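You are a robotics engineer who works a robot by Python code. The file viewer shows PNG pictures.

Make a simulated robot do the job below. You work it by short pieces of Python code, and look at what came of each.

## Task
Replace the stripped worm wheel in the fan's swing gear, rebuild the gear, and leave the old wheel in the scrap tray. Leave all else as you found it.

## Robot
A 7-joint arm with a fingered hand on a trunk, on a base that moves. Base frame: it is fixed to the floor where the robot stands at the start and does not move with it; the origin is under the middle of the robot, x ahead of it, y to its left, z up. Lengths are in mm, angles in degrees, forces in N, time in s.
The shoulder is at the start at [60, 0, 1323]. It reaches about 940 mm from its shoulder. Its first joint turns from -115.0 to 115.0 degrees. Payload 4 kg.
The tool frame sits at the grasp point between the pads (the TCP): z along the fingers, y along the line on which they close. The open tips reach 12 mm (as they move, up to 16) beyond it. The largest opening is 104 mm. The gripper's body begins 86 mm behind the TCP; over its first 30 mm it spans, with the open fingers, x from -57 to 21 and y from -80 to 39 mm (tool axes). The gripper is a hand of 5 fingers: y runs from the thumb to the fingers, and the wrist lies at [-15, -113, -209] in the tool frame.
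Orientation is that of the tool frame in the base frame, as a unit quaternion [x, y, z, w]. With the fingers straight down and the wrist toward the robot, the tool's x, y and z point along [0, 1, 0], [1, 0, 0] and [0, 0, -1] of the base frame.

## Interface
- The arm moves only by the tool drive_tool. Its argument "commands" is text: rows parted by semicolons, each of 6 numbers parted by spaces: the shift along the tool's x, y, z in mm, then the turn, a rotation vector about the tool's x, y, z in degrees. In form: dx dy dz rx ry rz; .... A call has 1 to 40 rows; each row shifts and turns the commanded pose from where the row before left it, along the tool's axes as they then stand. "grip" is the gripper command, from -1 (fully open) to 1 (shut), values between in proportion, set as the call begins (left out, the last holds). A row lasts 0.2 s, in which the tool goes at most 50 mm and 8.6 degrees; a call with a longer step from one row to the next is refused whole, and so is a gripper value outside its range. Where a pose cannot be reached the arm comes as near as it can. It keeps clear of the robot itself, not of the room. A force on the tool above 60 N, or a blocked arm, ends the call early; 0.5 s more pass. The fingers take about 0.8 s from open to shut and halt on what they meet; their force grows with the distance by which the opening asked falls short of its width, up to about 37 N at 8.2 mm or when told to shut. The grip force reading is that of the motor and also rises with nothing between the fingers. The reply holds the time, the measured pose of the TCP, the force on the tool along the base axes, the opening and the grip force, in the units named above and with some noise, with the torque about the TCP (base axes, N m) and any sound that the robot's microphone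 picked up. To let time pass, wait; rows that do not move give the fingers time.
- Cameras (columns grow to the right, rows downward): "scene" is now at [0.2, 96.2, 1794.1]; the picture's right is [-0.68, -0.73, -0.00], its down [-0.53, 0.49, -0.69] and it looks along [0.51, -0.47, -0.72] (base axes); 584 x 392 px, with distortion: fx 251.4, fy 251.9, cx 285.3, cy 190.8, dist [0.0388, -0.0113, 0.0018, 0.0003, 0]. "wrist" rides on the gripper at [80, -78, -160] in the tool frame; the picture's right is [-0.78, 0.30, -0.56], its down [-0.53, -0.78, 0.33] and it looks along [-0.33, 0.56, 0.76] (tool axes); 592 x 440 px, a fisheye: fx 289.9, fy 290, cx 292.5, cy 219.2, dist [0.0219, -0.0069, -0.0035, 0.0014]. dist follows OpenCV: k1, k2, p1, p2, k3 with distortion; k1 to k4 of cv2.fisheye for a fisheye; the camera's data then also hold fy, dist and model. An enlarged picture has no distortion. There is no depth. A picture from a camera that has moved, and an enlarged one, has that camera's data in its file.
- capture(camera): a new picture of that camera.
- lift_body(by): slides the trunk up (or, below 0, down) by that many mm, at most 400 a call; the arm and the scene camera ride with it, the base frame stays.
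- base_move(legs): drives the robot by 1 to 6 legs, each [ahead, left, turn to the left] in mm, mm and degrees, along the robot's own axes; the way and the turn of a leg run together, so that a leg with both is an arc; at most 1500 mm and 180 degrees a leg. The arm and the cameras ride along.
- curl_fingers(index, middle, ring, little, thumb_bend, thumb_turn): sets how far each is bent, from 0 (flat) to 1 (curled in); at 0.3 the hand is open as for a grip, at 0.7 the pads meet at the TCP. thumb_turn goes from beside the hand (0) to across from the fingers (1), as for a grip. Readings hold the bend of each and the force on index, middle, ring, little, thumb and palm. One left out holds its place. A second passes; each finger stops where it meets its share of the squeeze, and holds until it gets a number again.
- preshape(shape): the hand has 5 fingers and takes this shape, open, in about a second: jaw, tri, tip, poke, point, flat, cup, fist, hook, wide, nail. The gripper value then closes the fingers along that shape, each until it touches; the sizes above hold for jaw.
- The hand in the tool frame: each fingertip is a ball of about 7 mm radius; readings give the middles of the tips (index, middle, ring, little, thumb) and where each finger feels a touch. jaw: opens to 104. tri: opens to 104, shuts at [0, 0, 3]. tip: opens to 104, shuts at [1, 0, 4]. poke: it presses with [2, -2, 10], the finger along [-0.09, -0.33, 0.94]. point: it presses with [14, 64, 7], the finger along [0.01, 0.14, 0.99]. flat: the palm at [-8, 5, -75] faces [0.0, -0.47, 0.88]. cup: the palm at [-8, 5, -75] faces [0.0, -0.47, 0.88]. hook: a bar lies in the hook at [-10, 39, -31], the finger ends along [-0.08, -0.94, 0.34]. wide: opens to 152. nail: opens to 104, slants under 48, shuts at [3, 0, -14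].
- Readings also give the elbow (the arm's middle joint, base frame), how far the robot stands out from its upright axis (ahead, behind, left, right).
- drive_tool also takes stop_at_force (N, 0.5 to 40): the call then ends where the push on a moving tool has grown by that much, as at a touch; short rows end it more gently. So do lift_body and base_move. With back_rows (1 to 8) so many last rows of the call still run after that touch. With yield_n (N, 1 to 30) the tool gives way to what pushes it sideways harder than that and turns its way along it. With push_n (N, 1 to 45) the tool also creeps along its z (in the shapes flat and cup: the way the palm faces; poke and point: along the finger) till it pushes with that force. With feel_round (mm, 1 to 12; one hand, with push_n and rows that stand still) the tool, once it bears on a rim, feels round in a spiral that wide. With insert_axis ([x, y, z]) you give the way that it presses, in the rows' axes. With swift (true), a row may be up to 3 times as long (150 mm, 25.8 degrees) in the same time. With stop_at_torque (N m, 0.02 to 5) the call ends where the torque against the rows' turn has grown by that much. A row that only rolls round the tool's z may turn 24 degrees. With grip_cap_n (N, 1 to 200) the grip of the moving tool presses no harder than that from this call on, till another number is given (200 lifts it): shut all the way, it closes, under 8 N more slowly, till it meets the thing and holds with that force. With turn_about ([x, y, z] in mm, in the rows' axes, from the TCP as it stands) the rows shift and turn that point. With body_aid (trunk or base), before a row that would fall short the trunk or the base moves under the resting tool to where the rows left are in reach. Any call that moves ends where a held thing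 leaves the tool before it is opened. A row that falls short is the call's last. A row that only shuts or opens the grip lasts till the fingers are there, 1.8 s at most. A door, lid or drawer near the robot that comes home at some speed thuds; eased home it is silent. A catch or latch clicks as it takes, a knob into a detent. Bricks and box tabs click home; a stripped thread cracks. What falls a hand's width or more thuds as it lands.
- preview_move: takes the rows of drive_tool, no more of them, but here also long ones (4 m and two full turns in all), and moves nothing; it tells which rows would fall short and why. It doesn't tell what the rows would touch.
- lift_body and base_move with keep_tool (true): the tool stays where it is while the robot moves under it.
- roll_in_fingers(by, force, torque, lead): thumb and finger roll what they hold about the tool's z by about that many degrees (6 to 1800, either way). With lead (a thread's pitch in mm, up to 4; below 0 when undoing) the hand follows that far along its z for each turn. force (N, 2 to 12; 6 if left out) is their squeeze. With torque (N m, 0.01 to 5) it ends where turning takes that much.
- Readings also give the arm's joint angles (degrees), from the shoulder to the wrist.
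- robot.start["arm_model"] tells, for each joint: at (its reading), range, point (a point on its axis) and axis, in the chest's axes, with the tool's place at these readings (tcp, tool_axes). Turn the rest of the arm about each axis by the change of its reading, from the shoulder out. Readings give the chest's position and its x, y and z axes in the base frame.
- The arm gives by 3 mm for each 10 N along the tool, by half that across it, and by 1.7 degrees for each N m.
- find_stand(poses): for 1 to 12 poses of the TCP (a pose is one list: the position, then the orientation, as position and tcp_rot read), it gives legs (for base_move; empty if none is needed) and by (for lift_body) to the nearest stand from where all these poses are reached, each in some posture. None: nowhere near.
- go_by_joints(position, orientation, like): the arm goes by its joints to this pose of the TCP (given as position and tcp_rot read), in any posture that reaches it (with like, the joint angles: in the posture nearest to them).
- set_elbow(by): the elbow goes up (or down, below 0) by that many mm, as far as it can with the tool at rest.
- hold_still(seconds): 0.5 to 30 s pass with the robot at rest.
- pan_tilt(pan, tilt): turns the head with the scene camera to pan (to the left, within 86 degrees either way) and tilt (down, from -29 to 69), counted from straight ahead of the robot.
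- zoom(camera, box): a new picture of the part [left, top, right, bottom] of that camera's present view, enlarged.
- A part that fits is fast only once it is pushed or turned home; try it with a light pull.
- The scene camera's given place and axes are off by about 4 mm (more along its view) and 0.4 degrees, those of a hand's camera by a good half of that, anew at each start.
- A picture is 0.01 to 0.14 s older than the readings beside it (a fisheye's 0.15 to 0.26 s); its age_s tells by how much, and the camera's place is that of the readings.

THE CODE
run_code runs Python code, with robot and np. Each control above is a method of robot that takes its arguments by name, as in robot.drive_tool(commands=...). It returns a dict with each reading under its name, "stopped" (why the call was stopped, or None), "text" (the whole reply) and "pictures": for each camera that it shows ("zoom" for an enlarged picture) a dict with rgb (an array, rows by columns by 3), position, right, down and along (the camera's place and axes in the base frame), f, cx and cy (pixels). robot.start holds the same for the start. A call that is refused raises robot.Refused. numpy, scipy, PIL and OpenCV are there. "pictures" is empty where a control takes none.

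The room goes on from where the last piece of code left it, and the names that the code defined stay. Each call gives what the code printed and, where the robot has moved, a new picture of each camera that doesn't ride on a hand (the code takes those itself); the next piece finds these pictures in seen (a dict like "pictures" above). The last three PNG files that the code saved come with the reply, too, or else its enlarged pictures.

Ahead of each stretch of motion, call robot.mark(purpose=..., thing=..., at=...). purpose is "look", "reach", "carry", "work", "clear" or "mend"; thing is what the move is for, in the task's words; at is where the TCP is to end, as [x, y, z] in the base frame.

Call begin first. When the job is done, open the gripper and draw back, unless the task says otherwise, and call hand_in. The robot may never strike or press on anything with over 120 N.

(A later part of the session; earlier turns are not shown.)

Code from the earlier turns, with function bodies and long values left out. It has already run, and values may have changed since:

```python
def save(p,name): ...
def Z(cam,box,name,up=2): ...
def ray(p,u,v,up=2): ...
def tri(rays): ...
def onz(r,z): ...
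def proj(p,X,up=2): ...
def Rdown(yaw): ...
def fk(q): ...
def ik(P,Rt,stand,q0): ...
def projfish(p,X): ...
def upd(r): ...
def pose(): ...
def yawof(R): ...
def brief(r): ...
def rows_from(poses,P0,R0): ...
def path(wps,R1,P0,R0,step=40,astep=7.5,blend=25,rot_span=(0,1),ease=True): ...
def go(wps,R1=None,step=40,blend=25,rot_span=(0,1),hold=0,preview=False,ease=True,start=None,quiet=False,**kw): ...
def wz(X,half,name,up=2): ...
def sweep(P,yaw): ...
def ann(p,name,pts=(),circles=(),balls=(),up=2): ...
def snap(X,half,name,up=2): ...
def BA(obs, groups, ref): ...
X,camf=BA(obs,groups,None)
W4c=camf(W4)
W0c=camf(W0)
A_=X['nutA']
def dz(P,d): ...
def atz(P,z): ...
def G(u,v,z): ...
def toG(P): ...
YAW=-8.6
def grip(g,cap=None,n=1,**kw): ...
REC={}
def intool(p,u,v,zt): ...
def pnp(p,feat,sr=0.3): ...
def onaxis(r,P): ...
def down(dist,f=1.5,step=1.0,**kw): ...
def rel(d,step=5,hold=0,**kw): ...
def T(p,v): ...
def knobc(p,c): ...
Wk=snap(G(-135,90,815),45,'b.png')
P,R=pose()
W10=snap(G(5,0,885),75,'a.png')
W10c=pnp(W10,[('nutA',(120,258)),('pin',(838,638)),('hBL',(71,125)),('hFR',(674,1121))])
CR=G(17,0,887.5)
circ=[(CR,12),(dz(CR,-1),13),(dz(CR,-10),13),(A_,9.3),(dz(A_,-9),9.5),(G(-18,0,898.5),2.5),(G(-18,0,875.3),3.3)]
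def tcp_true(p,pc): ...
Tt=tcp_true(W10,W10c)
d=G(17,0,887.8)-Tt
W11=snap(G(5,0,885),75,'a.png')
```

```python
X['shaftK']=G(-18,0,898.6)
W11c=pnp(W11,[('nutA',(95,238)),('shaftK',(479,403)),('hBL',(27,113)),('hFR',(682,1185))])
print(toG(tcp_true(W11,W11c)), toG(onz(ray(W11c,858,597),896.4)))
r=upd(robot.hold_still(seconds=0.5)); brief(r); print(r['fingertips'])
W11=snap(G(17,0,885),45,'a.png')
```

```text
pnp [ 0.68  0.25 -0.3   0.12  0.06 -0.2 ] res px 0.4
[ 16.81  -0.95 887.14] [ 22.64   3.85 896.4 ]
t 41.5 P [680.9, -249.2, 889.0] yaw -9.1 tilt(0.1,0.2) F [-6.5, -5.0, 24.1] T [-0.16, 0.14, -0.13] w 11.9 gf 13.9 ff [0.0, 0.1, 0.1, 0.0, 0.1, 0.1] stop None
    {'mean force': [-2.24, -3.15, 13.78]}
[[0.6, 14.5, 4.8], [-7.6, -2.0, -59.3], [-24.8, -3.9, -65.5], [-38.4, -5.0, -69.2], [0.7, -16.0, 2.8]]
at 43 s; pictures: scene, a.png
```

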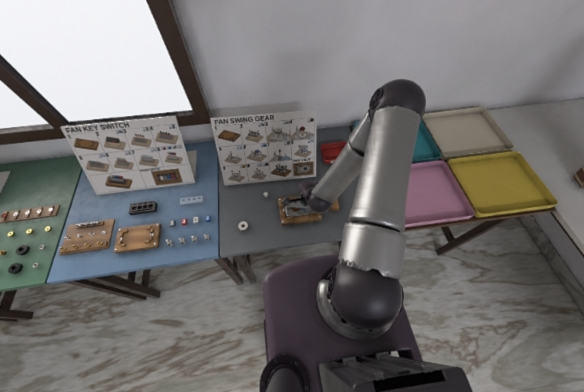

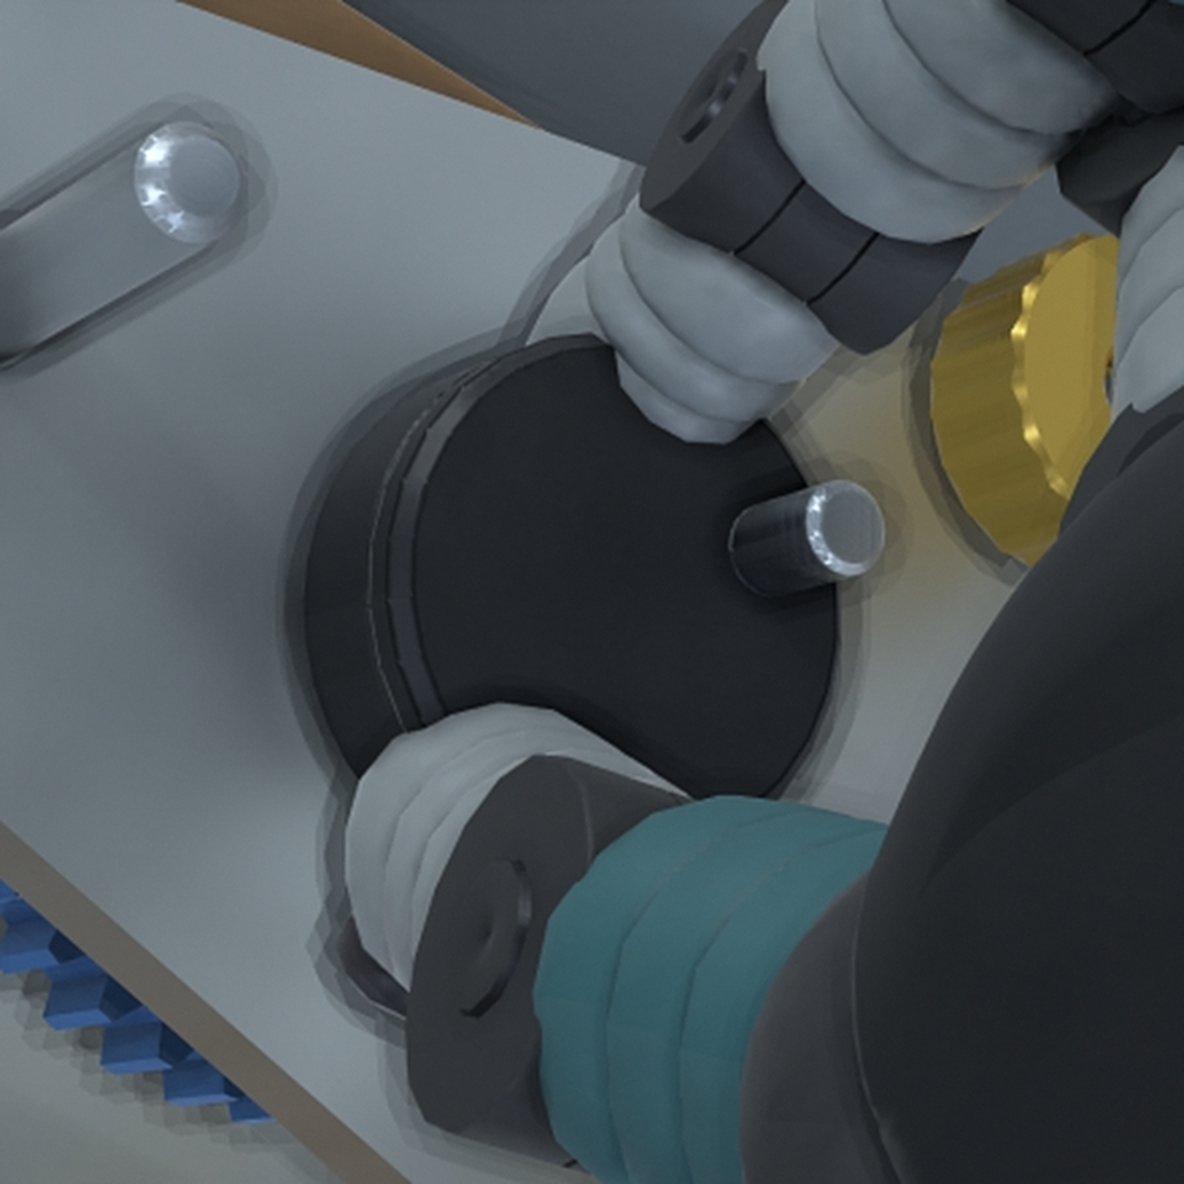

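```python
robot.mark(purpose='mend',thing='black crank',at=[681.5,-248.8,892])
r=upd(robot.drive_tool(commands='0 0 -2 0 0 0; 0 0 -2 0 0 0; 0 0 -1 0 0 0; 0 0 0 0 0 0; 0 0 0 0 0 0; 0 0 0 0 0 0',grip=0.25)); brief(r); print(r['fingertips'],r['bend'])
W12=snap(G(5,0,885),75,'a.png')
p=snap(G(17,0,885),45,'b.png'); ann(p,'b.png',balls=[(T(p,p['ft'][0]),7),(T(p,p['ft'][4]),7)])
```

```text
t 44.7 P [680.0, -249.6, 889.8] yaw -8.9 tilt(0.1,0.2) F [0.6, 0.8, -0.4] T [-0.01, -0.01, -0.02] w 40.0 gf 0.1 ff [0.0, 0.1, 0.1, 0.0, 0.0, 0.0] stop None
    {'mean force': [-0.01, -0.17, -0.03], "joints allow a turn about the tool's z of": [340.0, -230.0]}
[[-0.3, 26.8, 4.1], [-9.1, -4.2, -47.7], [-24.9, -7.1, -56.1], [-36.3, -7.8, -62.5], [-0.2, -27.6, 3.1]] [0.54, 0.93, 0.95, 0.96, 0.55, 1.0]
at 45 s; pictures: scene, a.png, b.png
```

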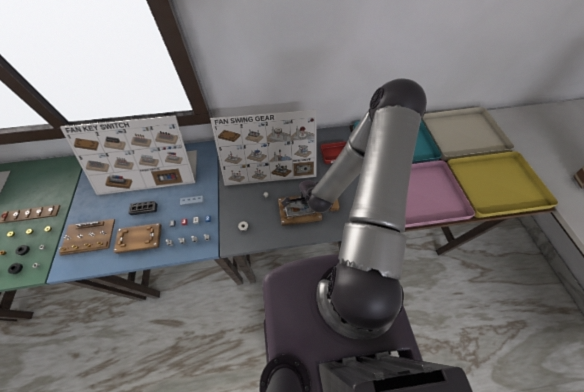

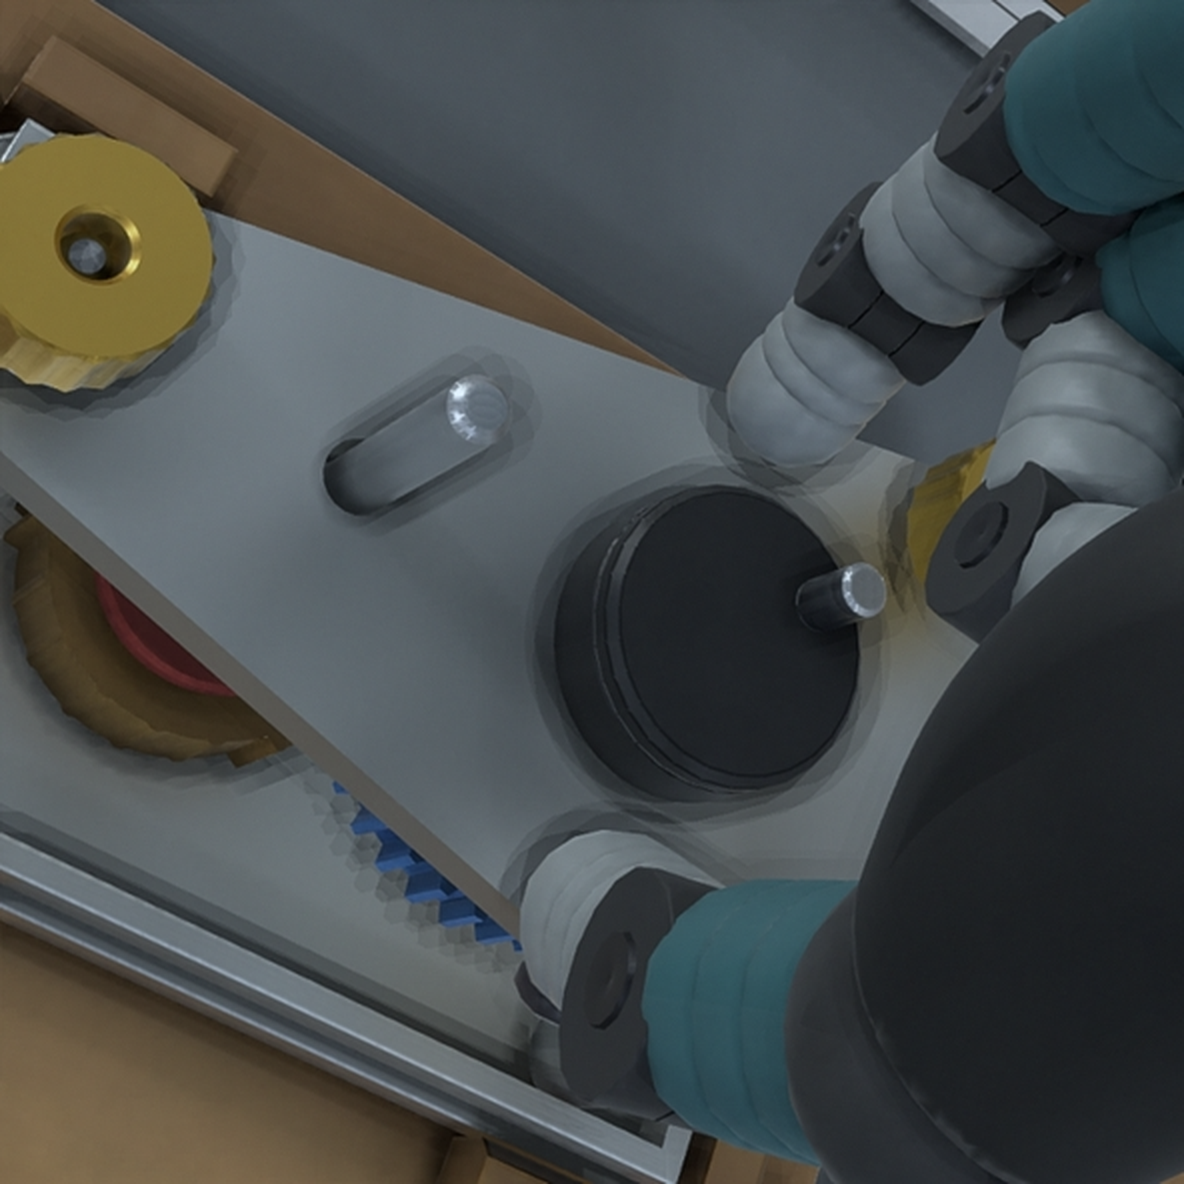

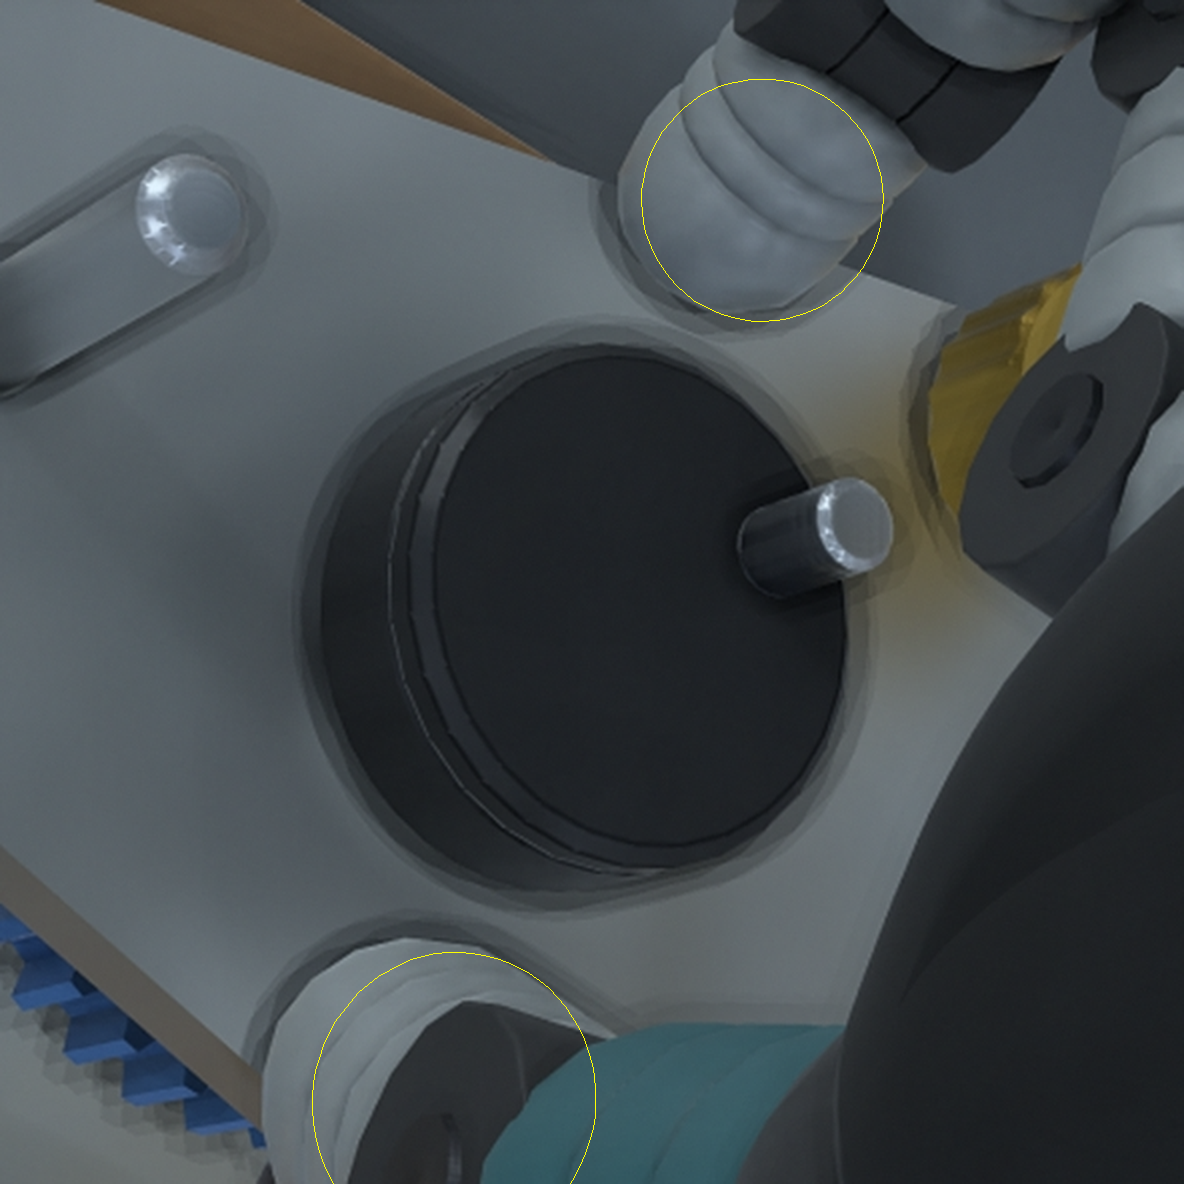

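```python
W12c=pnp(W12,[('nutA',(98,244)),('hBL',(30,121)),('hFR',(672,1185))])
Tt=tcp_true(W12,W12c); print(toG(Tt))
c=onz(ray(W12c,740,630),888); print(toG(c), toG(onz(ray(W12c,862,590),896.4)))
d=c-Tt; d[2]=0; print(d)
robot.mark(purpose='reach',thing='black crank',at=list(pose()[0]+d))
r=rel(d,hold=1)
r=grip(1,cap=10,n=3)
W13=snap(G(17,0,885),45,'a.png')
```

```text
pnp [ 0.75  0.77  1.34  0.13 -0.01  0.03] res px 0.3
[ 16.71  -1.64 890.93]
[ 17.33  -0.04 888.  ] [ 23.66   5.66 896.4 ]
[ 1.49 -0.85  0.  ]
t 45.6 P [682.6, -250.3, 890.1] yaw -8.9 tilt(0.1,0.2) F [0.1, 0.1, 0.2] T [0.01, -0.02, 0.0] w 40.0 gf 0.1 ff [0.1, 0.0, 0.1, 0.1, 0.0, 0.0] stop None
    {"joints allow a turn about the tool's z of": [340.0, -230.0]}
t 47.7 P [682.5, -250.5, 889.8] yaw -8.9 tilt(0.1,0.2) F [-0.6, 0.0, -0.9] T [0.01, -0.01, 0.01] w 22.0 gf 10.4 ff [8.8, 0.0, 0.1, 0.0, 9.2, 0.1] stop None
    {'mean force': [-0.35, 0.26, 0.29], 'touch': [[0.4, 12.8, 3.9], None, None, None, [0.1, -14.7, 3.2]], "joints allow a turn about the tool's z of": [340.0, -230.0]}
   tips [0.1, 16.7, 3.7] [0.2, -20.4, 3.4]
at 48 s; pictures: scene, a.png
```

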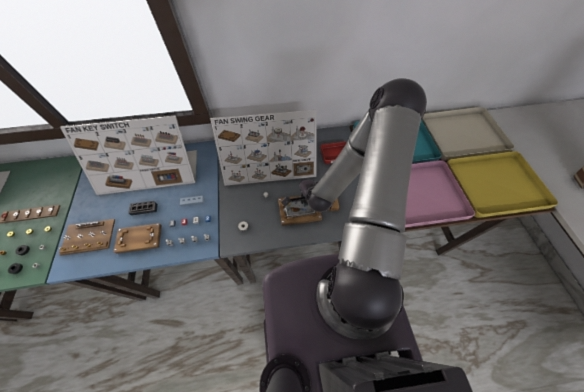

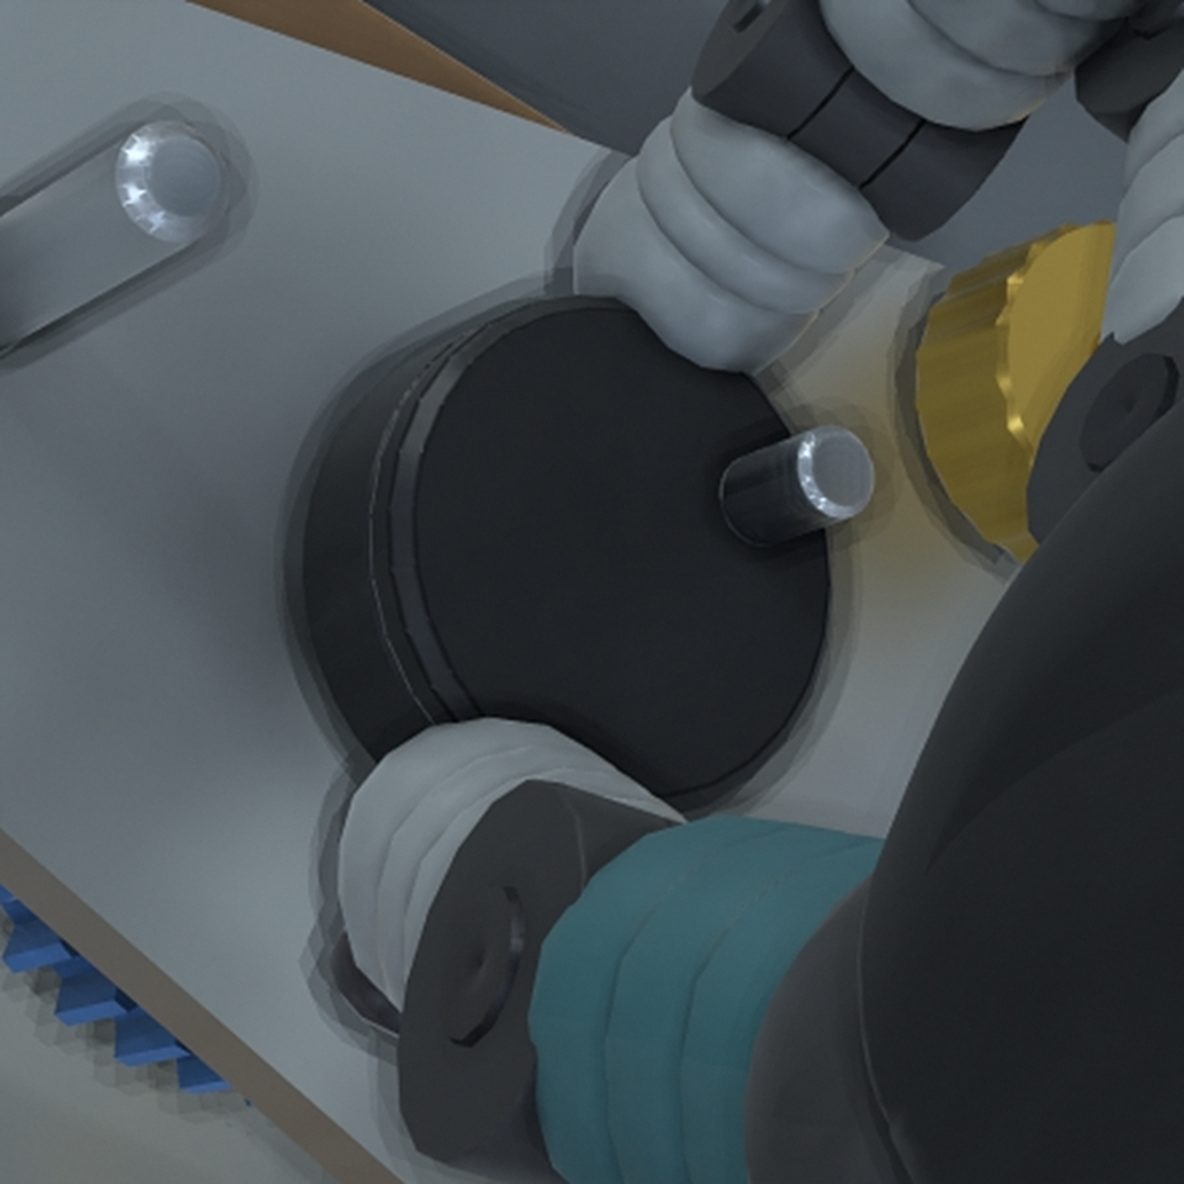

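```python
REC['crank_seat']=pose()
robot.mark(purpose='work',thing='black crank',at=list(pose()[0]+[0,0,20]))
r=upd(robot.drive_tool(commands='0 0 0 0 0 0; '+'; '.join(['0 0 -1.5 0 0 0']*8),grip=1,grip_cap_n=15)); brief(r)
if 'touch' in r and r['width']>18:
    r=upd(robot.drive_tool(commands='0 0 -4 0 0 0; 0 0 -4 0 0 0; 0 0 -4 0 0 0',grip=1,grip_cap_n=6 if abs(r['contact_force'][2])<2 else 15)); brief(r)
W14=snap(G(5,0,890),65,'a.png')
```

```text
t 49.8 P [680.8, -249.1, 899.9] yaw -9.0 tilt(0.1,0.2) F [0.5, -0.1, -2.4] T [0.03, -0.02, 0.0] w 22.0 gf 15.2 ff [14.0, 0.1, 0.1, 0.0, 13.5, 0.0] stop None
    {'touch': [[0.7, 13.2, 4.1], None, None, None, [0.1, -13.7, 3.4]], "joints allow a turn about the tool's z of": [340.0, -230.0]}
t 50.9 P [682.1, -249.3, 909.4] yaw -9.0 tilt(0.1,0.2) F [0.8, -0.6, -0.1] T [0.03, -0.03, 0.0] w 5.5 gf 0.0 ff [0.0, 0.0, 0.0, 0.1, 0.0, 0.1] stop stopped in row 3: the held thing left the tool; the commanded pose is now the measured one
    {"joints allow a turn about the tool's z of": [340.0, -230.0], 'stopped in row 3': 'the held thing left the tool; the commanded pose is now the measured one'}
at 51 s; pictures: scene, a.png
```

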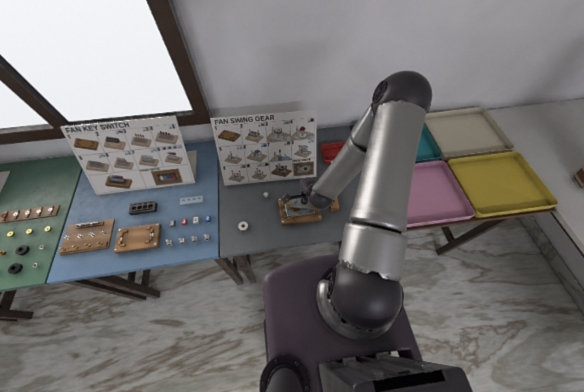

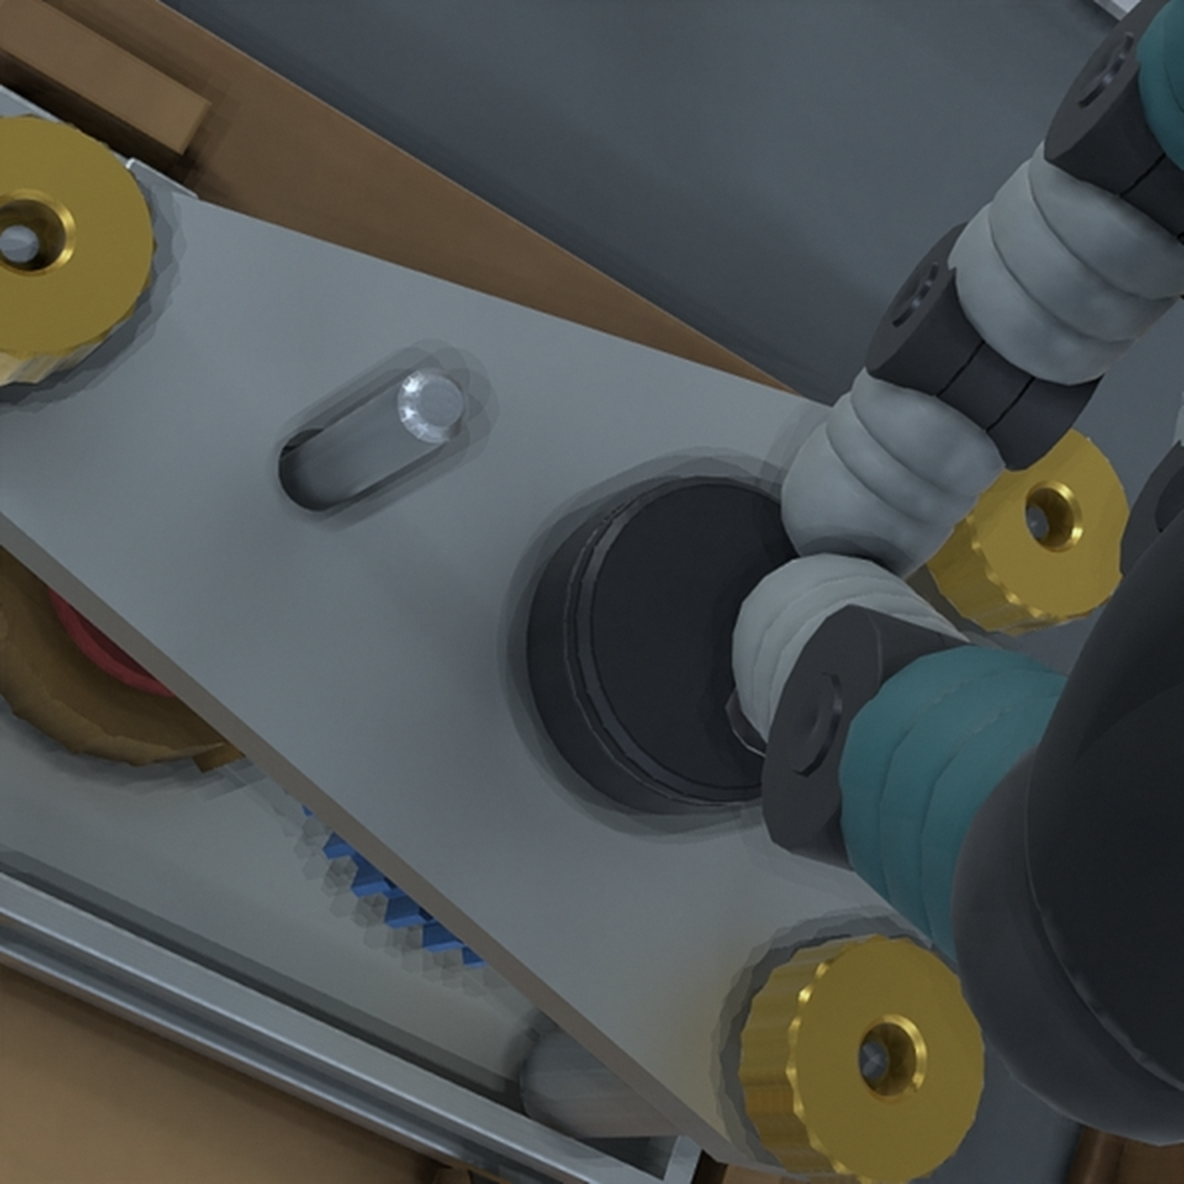

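```python
W14c=pnp(W14,[('nutA',(31,232)),('nutB',(892,1058)),('nutC',(1053,515))])
print(toG(tcp_true(W14,W14c)))
CR=G(17,0,888)
ann(W14c,'b.png',circles=[(CR,13),(dz(CR,-1),14),(dz(CR,-10.5),14),(G(-18,0,898.5),3)])
robot.mark(purpose='mend',thing='black crank',at=list(G(17,0,875)))
r=upd(robot.preshape(shape='nail')); brief(r); print(r['fingertips'])
r=grip(0.25); print(r['fingertips'])
p=snap(G(17,0,900),65,'a.png'); ann(p,'a.png',balls=[(T(p,p['ft'][0]),7),(T(p,p['ft'][4]),7)]); W15=p
```

```text
pnp [ 0.16  1.6   1.55 -0.06 -0.05 -0.13] res px 1.3
[ 16.1   -0.37 911.09]
t 51.8 P [682.0, -249.3, 909.3] yaw -8.9 tilt(0.1,0.2) F [0.3, 0.2, -1.3] T [-0.04, -0.02, 0.0] w 94.6 gf 0.1 ff [0.0, 0.0, 0.1, 0.1, 0.0, 0.0] stop None
[[-0.3, 51.6, 4.1], [-8.0, -4.2, -47.7], [-25.2, -7.4, -55.0], [-37.3, -7.1, -61.5], [0.9, -56.7, 1.9]]
t 54.1 P [682.0, -249.3, 909.3] yaw -8.9 tilt(0.1,0.2) F [0.6, 0.1, 0.2] T [0.03, -0.03, -0.01] w 39.9 gf 0.0 ff [0.0, 0.0, 0.1, 0.0, 0.0, 0.0] stop None
    {'mean force': [-0.07, 0.14, -0.13], "joints allow a turn about the tool's z of": [340.0, -230.0]}
   tips [1.0, 26.4, -13.9] [1.8, -27.6, -14.6]
[[1.0, 26.4, -13.9], [-9.4, -3.7, -46.7], [-25.2, -7.4, -56.7], [-35.6, -8.7, -62.2], [1.8, -27.6, -14.6]]
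at 54 s; pictures: scene, b.png, a.png
```

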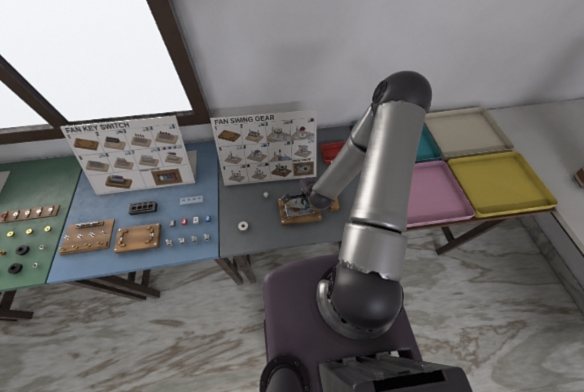

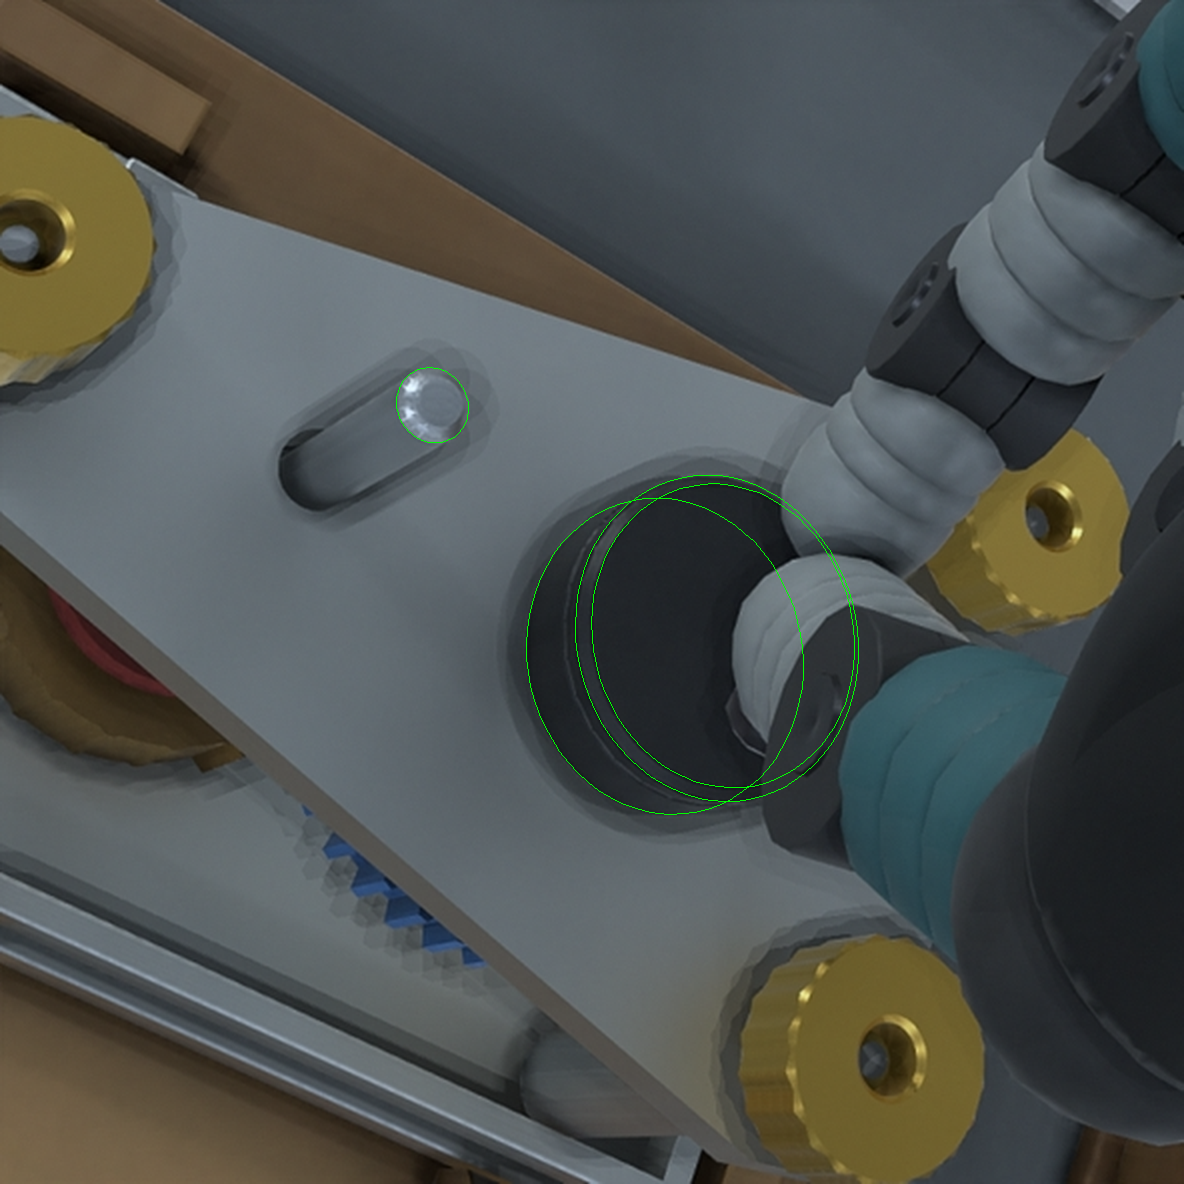

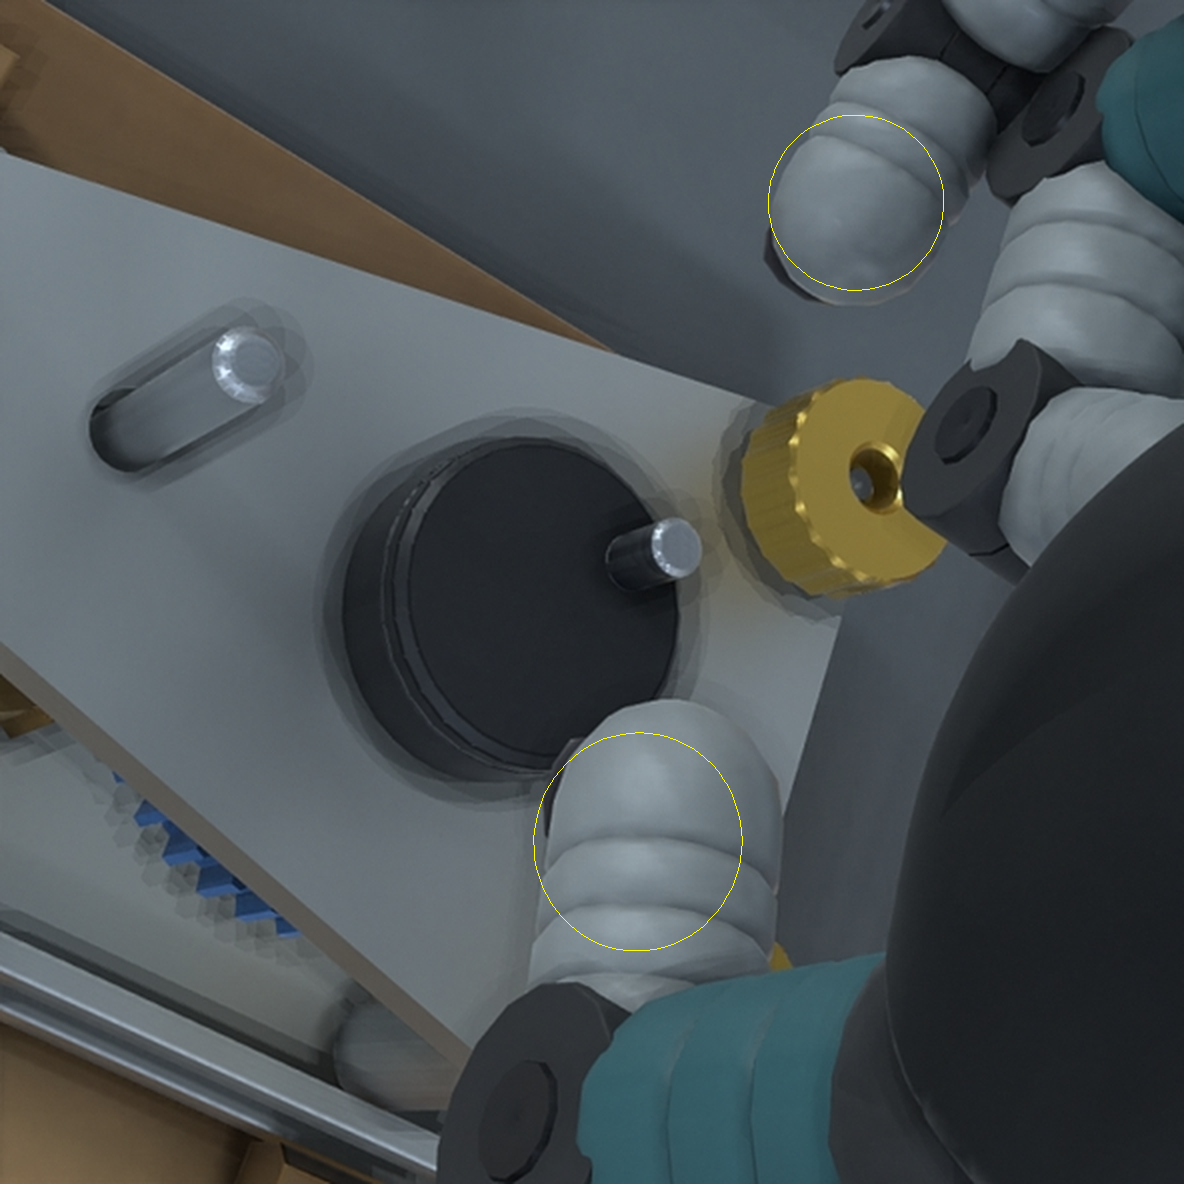

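```python
robot.mark(purpose='reach',thing='black crank',at=[682,-251.9,872])
r=go([[682,-251.9,895],[682,-251.9,879]],Rdown(YAW),step=10,stop_at_force=3)
if not r['stopped']: r=down(12,f=2.5,step=1)
print(r['fingertips'])
W16=snap(G(17,0,885),55,'a.png')
```

```text
t 55.8 P [682.4, -252.0, 879.1] yaw -8.9 tilt(0.1,0.2) F [0.7, -0.3, -0.4] T [-0.04, -0.02, 0.05] w 38.7 gf 0.1 ff [0.0, 0.0, 0.0, 0.0, 0.0, 0.1] stop None
    {"joints allow a turn about the tool's z of": [340.0, -220.0]}
t 58.5 P [681.7, -253.2, 872.4] yaw -8.9 tilt(0.1,0.2) F [0.1, -0.7, 1.7] T [0.04, -0.01, -0.01] w 40.1 gf 0.1 ff [0.0, 1.4, 0.1, 0.1, 0.0, 0.0] stop stopped in row 11: the force on the tool changed by as much as was asked; the commanded pose now lies on the row's line, as far along as the tool got
    {'touch': [None, [-5.4, 5.2, -23.7], None, None, None], "joints allow a turn about the tool's z of": [340.0, -220.0], 'stopped in row 11': "the force on the tool changed by as much as was asked; the commanded pose now lies on the row's line, as far along as the tool got"}
[[1.0, 26.4, -13.9], [-9.4, -3.7, -46.7], [-25.2, -6.3, -55.2], [-35.6, -8.7, -62.2], [2.6, -27.7, -15.0]]
at 58 s; pictures: scene, a.png
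```

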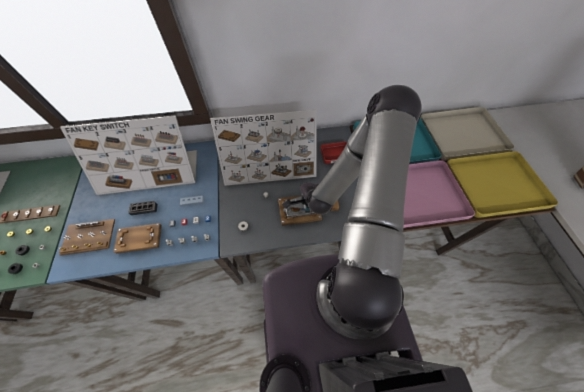

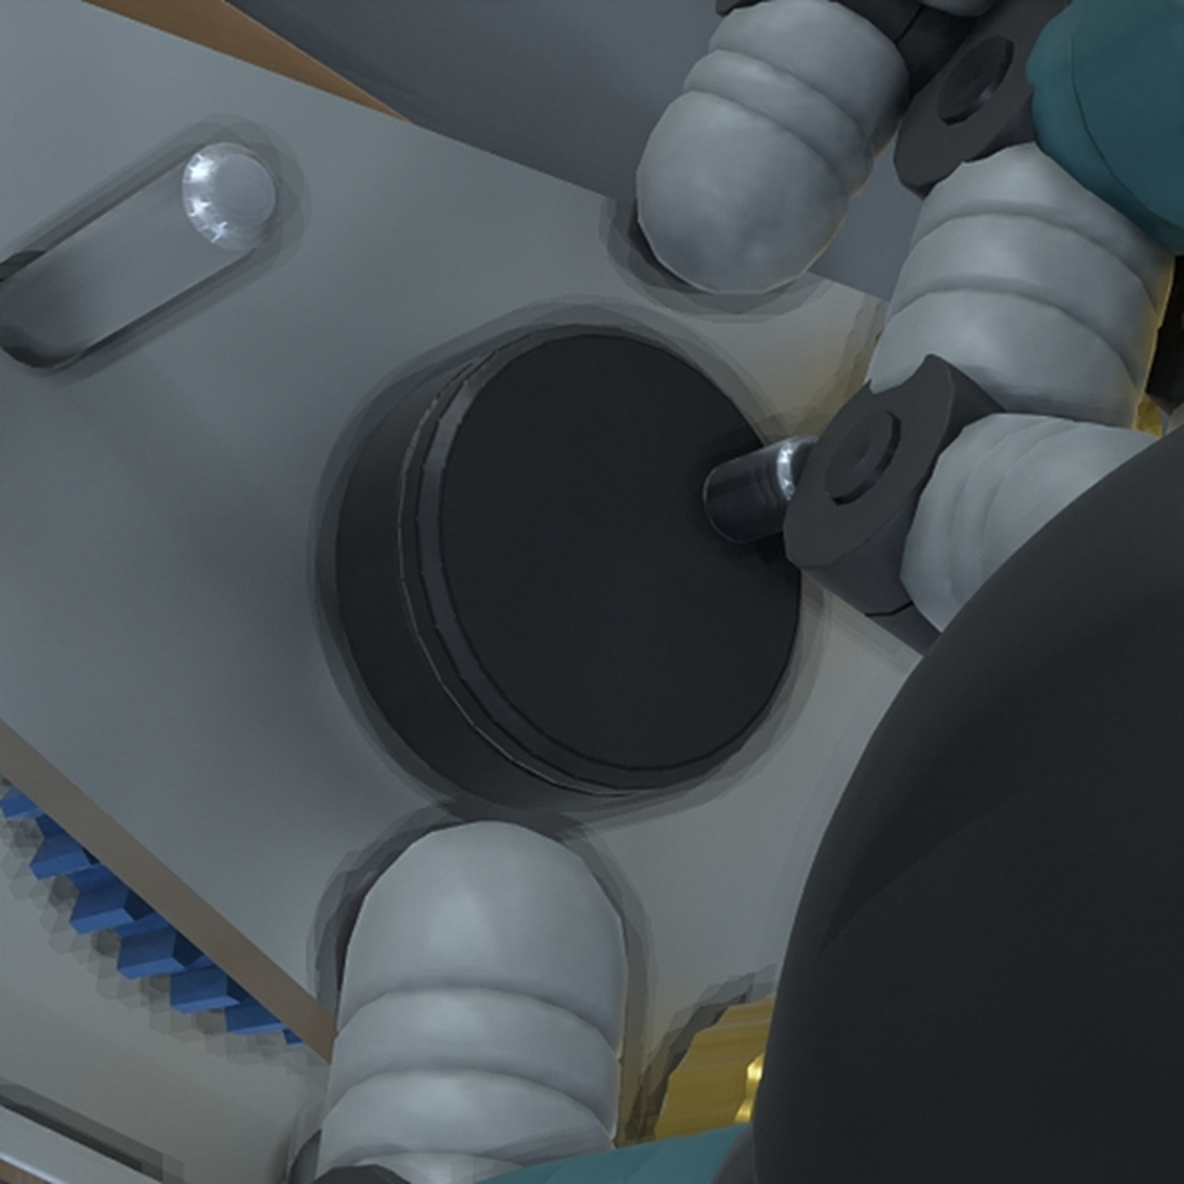

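```python
print(intool(W16,620,551,-15.6))
c=intool(W16,620,551,-15.6)+[0,0.7,0]
d=np.array([c[0]-1.7,c[1]+0.5,0]); print(d)
r=upd(robot.drive_tool(commands='%.2f %.2f 1 0 0 0; 0 0 1 0 0 0; 0 0 1 0 0 0; 0 0 1 0 0 0; 0 0 1 0 0 0; 0 0 0 0 0 0; 0 0 0 0 0 0'%(d[0],d[1]),stop_at_force=10)); brief(r); print(r['fingertips'])
W16=snap(G(17,0,885),55,'a.png')
```

```text
[  3.99  -0.28 -15.6 ]
[2.29 0.92 0.  ]
t 60.7 P [685.1, -252.9, 871.4] yaw -8.6 tilt(0.4,0.1) F [-0.9, -1.4, 5.2] T [-0.04, -0.06, 0.01] w 40.2 gf 0.1 ff [0.1, 5.5, 0.1, 0.0, 0.0, 0.1] stop stopped in row 7: the force on the tool changed by as much as was asked; the commanded pose now lies on the row's line, as far along as the tool got
    {'mean force': [0.04, -2.56, 10.4], 'touch': [None, [-5.5, 5.1, -23.3], None, None, None], "joints allow a turn about the tool's z of": [340.0, -220.0], 'stopped in row 7': "the force on the tool changed by as much as was asked; the commanded pose now lies on the row's line, as far along as the tool got"}
[[1.0, 26.4, -13.9], [-9.1, -5.4, -46.1], [-25.2, -6.3, -55.2], [-35.6, -8.7, -62.2], [2.6, -27.7, -15.0]]
at 61 s; pictures: scene, a.png
```

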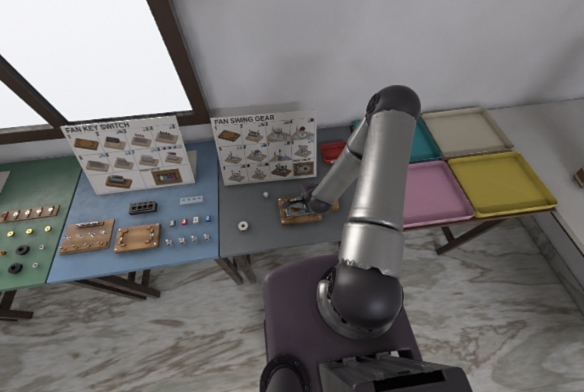

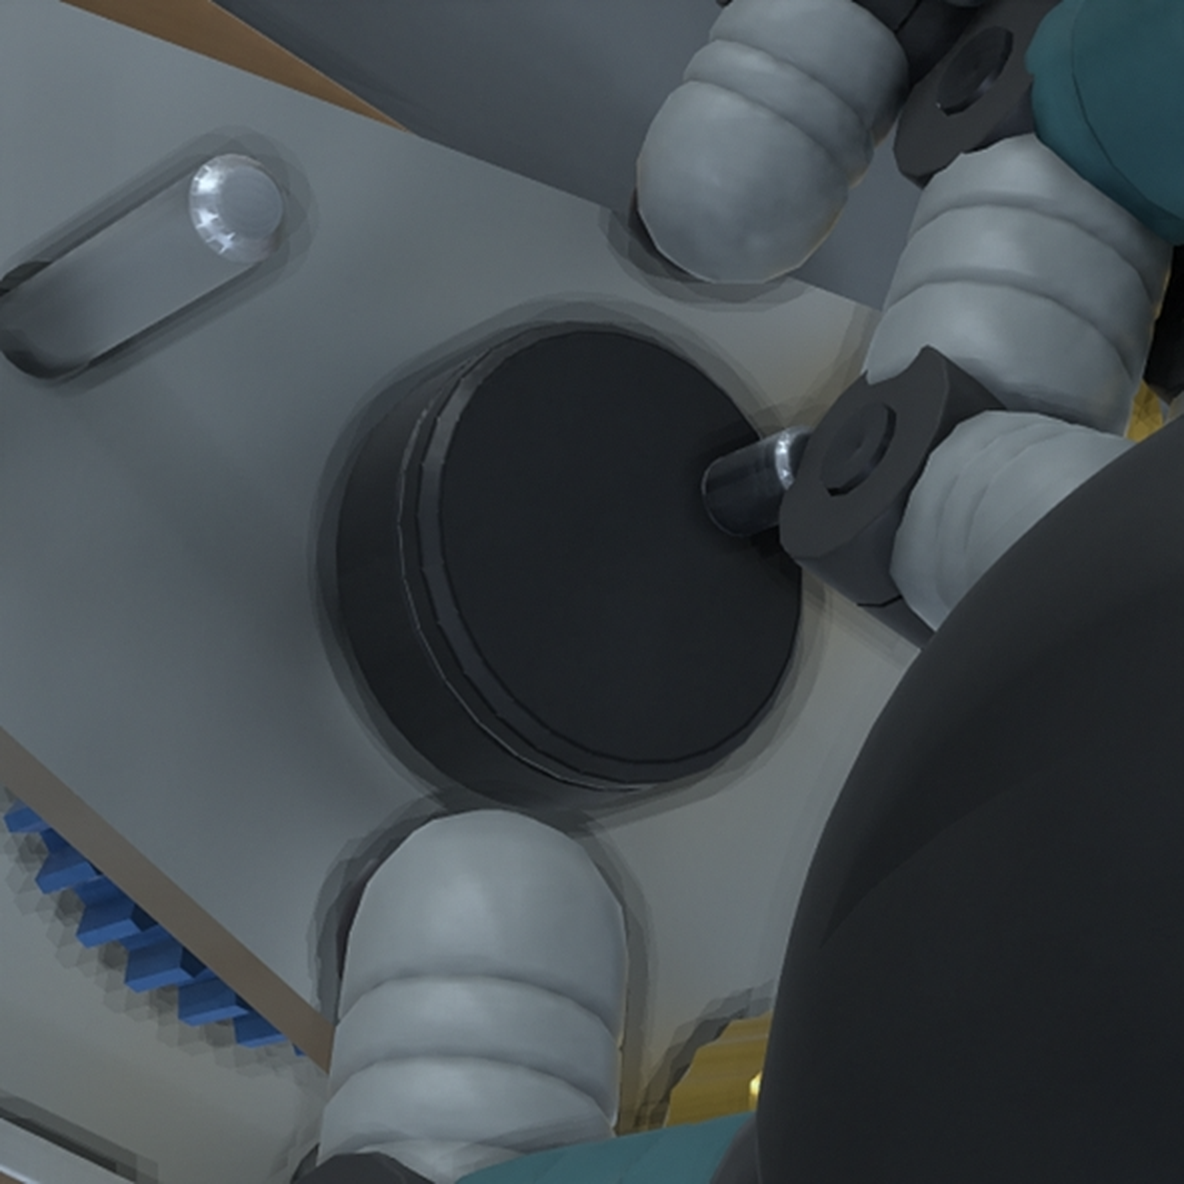

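```python
r=upd(robot.curl_fingers(middle=1,ring=1,little=1)); brief(r); print(r['fingertips'],r['bend'],r['shape'])
r=down(8,f=2.5,step=0.8); print(r['fingertips'])
W16=snap(G(17,0,885),55,'a.png')
```

```text
t 61.6 P [684.6, -252.3, 870.5] yaw -8.6 tilt(0.3,0.1) F [0.1, -0.4, -0.5] T [0.01, -0.01, 0.04] w 39.0 gf 0.1 ff [0.0, 0.1, 0.0, 0.1, 0.1, 0.0] stop None
    {'mean force': [-0.57, -0.41, 1.77]}
[[1.0, 26.4, -13.9], [-10.3, -5.9, -50.7], [-24.8, -9.5, -62.0], [-35.9, -9.0, -66.8], [2.6, -27.7, -15.0]] [0.65, 0.96, 1.0, 1.0, 0.44, 1.0] fingers
t 63.9 P [684.5, -252.9, 869.1] yaw -8.6 tilt(0.4,0.1) F [-1.0, -0.7, 12.3] T [0.0, 0.03, -0.03] w 39.5 gf 0.0 ff [0.0, 0.1, 0.1, 0.0, 0.0, 0.0] stop None
    {"joints allow a turn about the tool's z of": [340.0, -220.0]}
[[0.6, 27.6, -15.5], [-9.3, -5.9, -52.1], [-24.8, -9.5, -62.0], [-37.3, -8.7, -67.6], [2.3, -26.3, -15.8]]
at 64 s; pictures: scene, a.png
```

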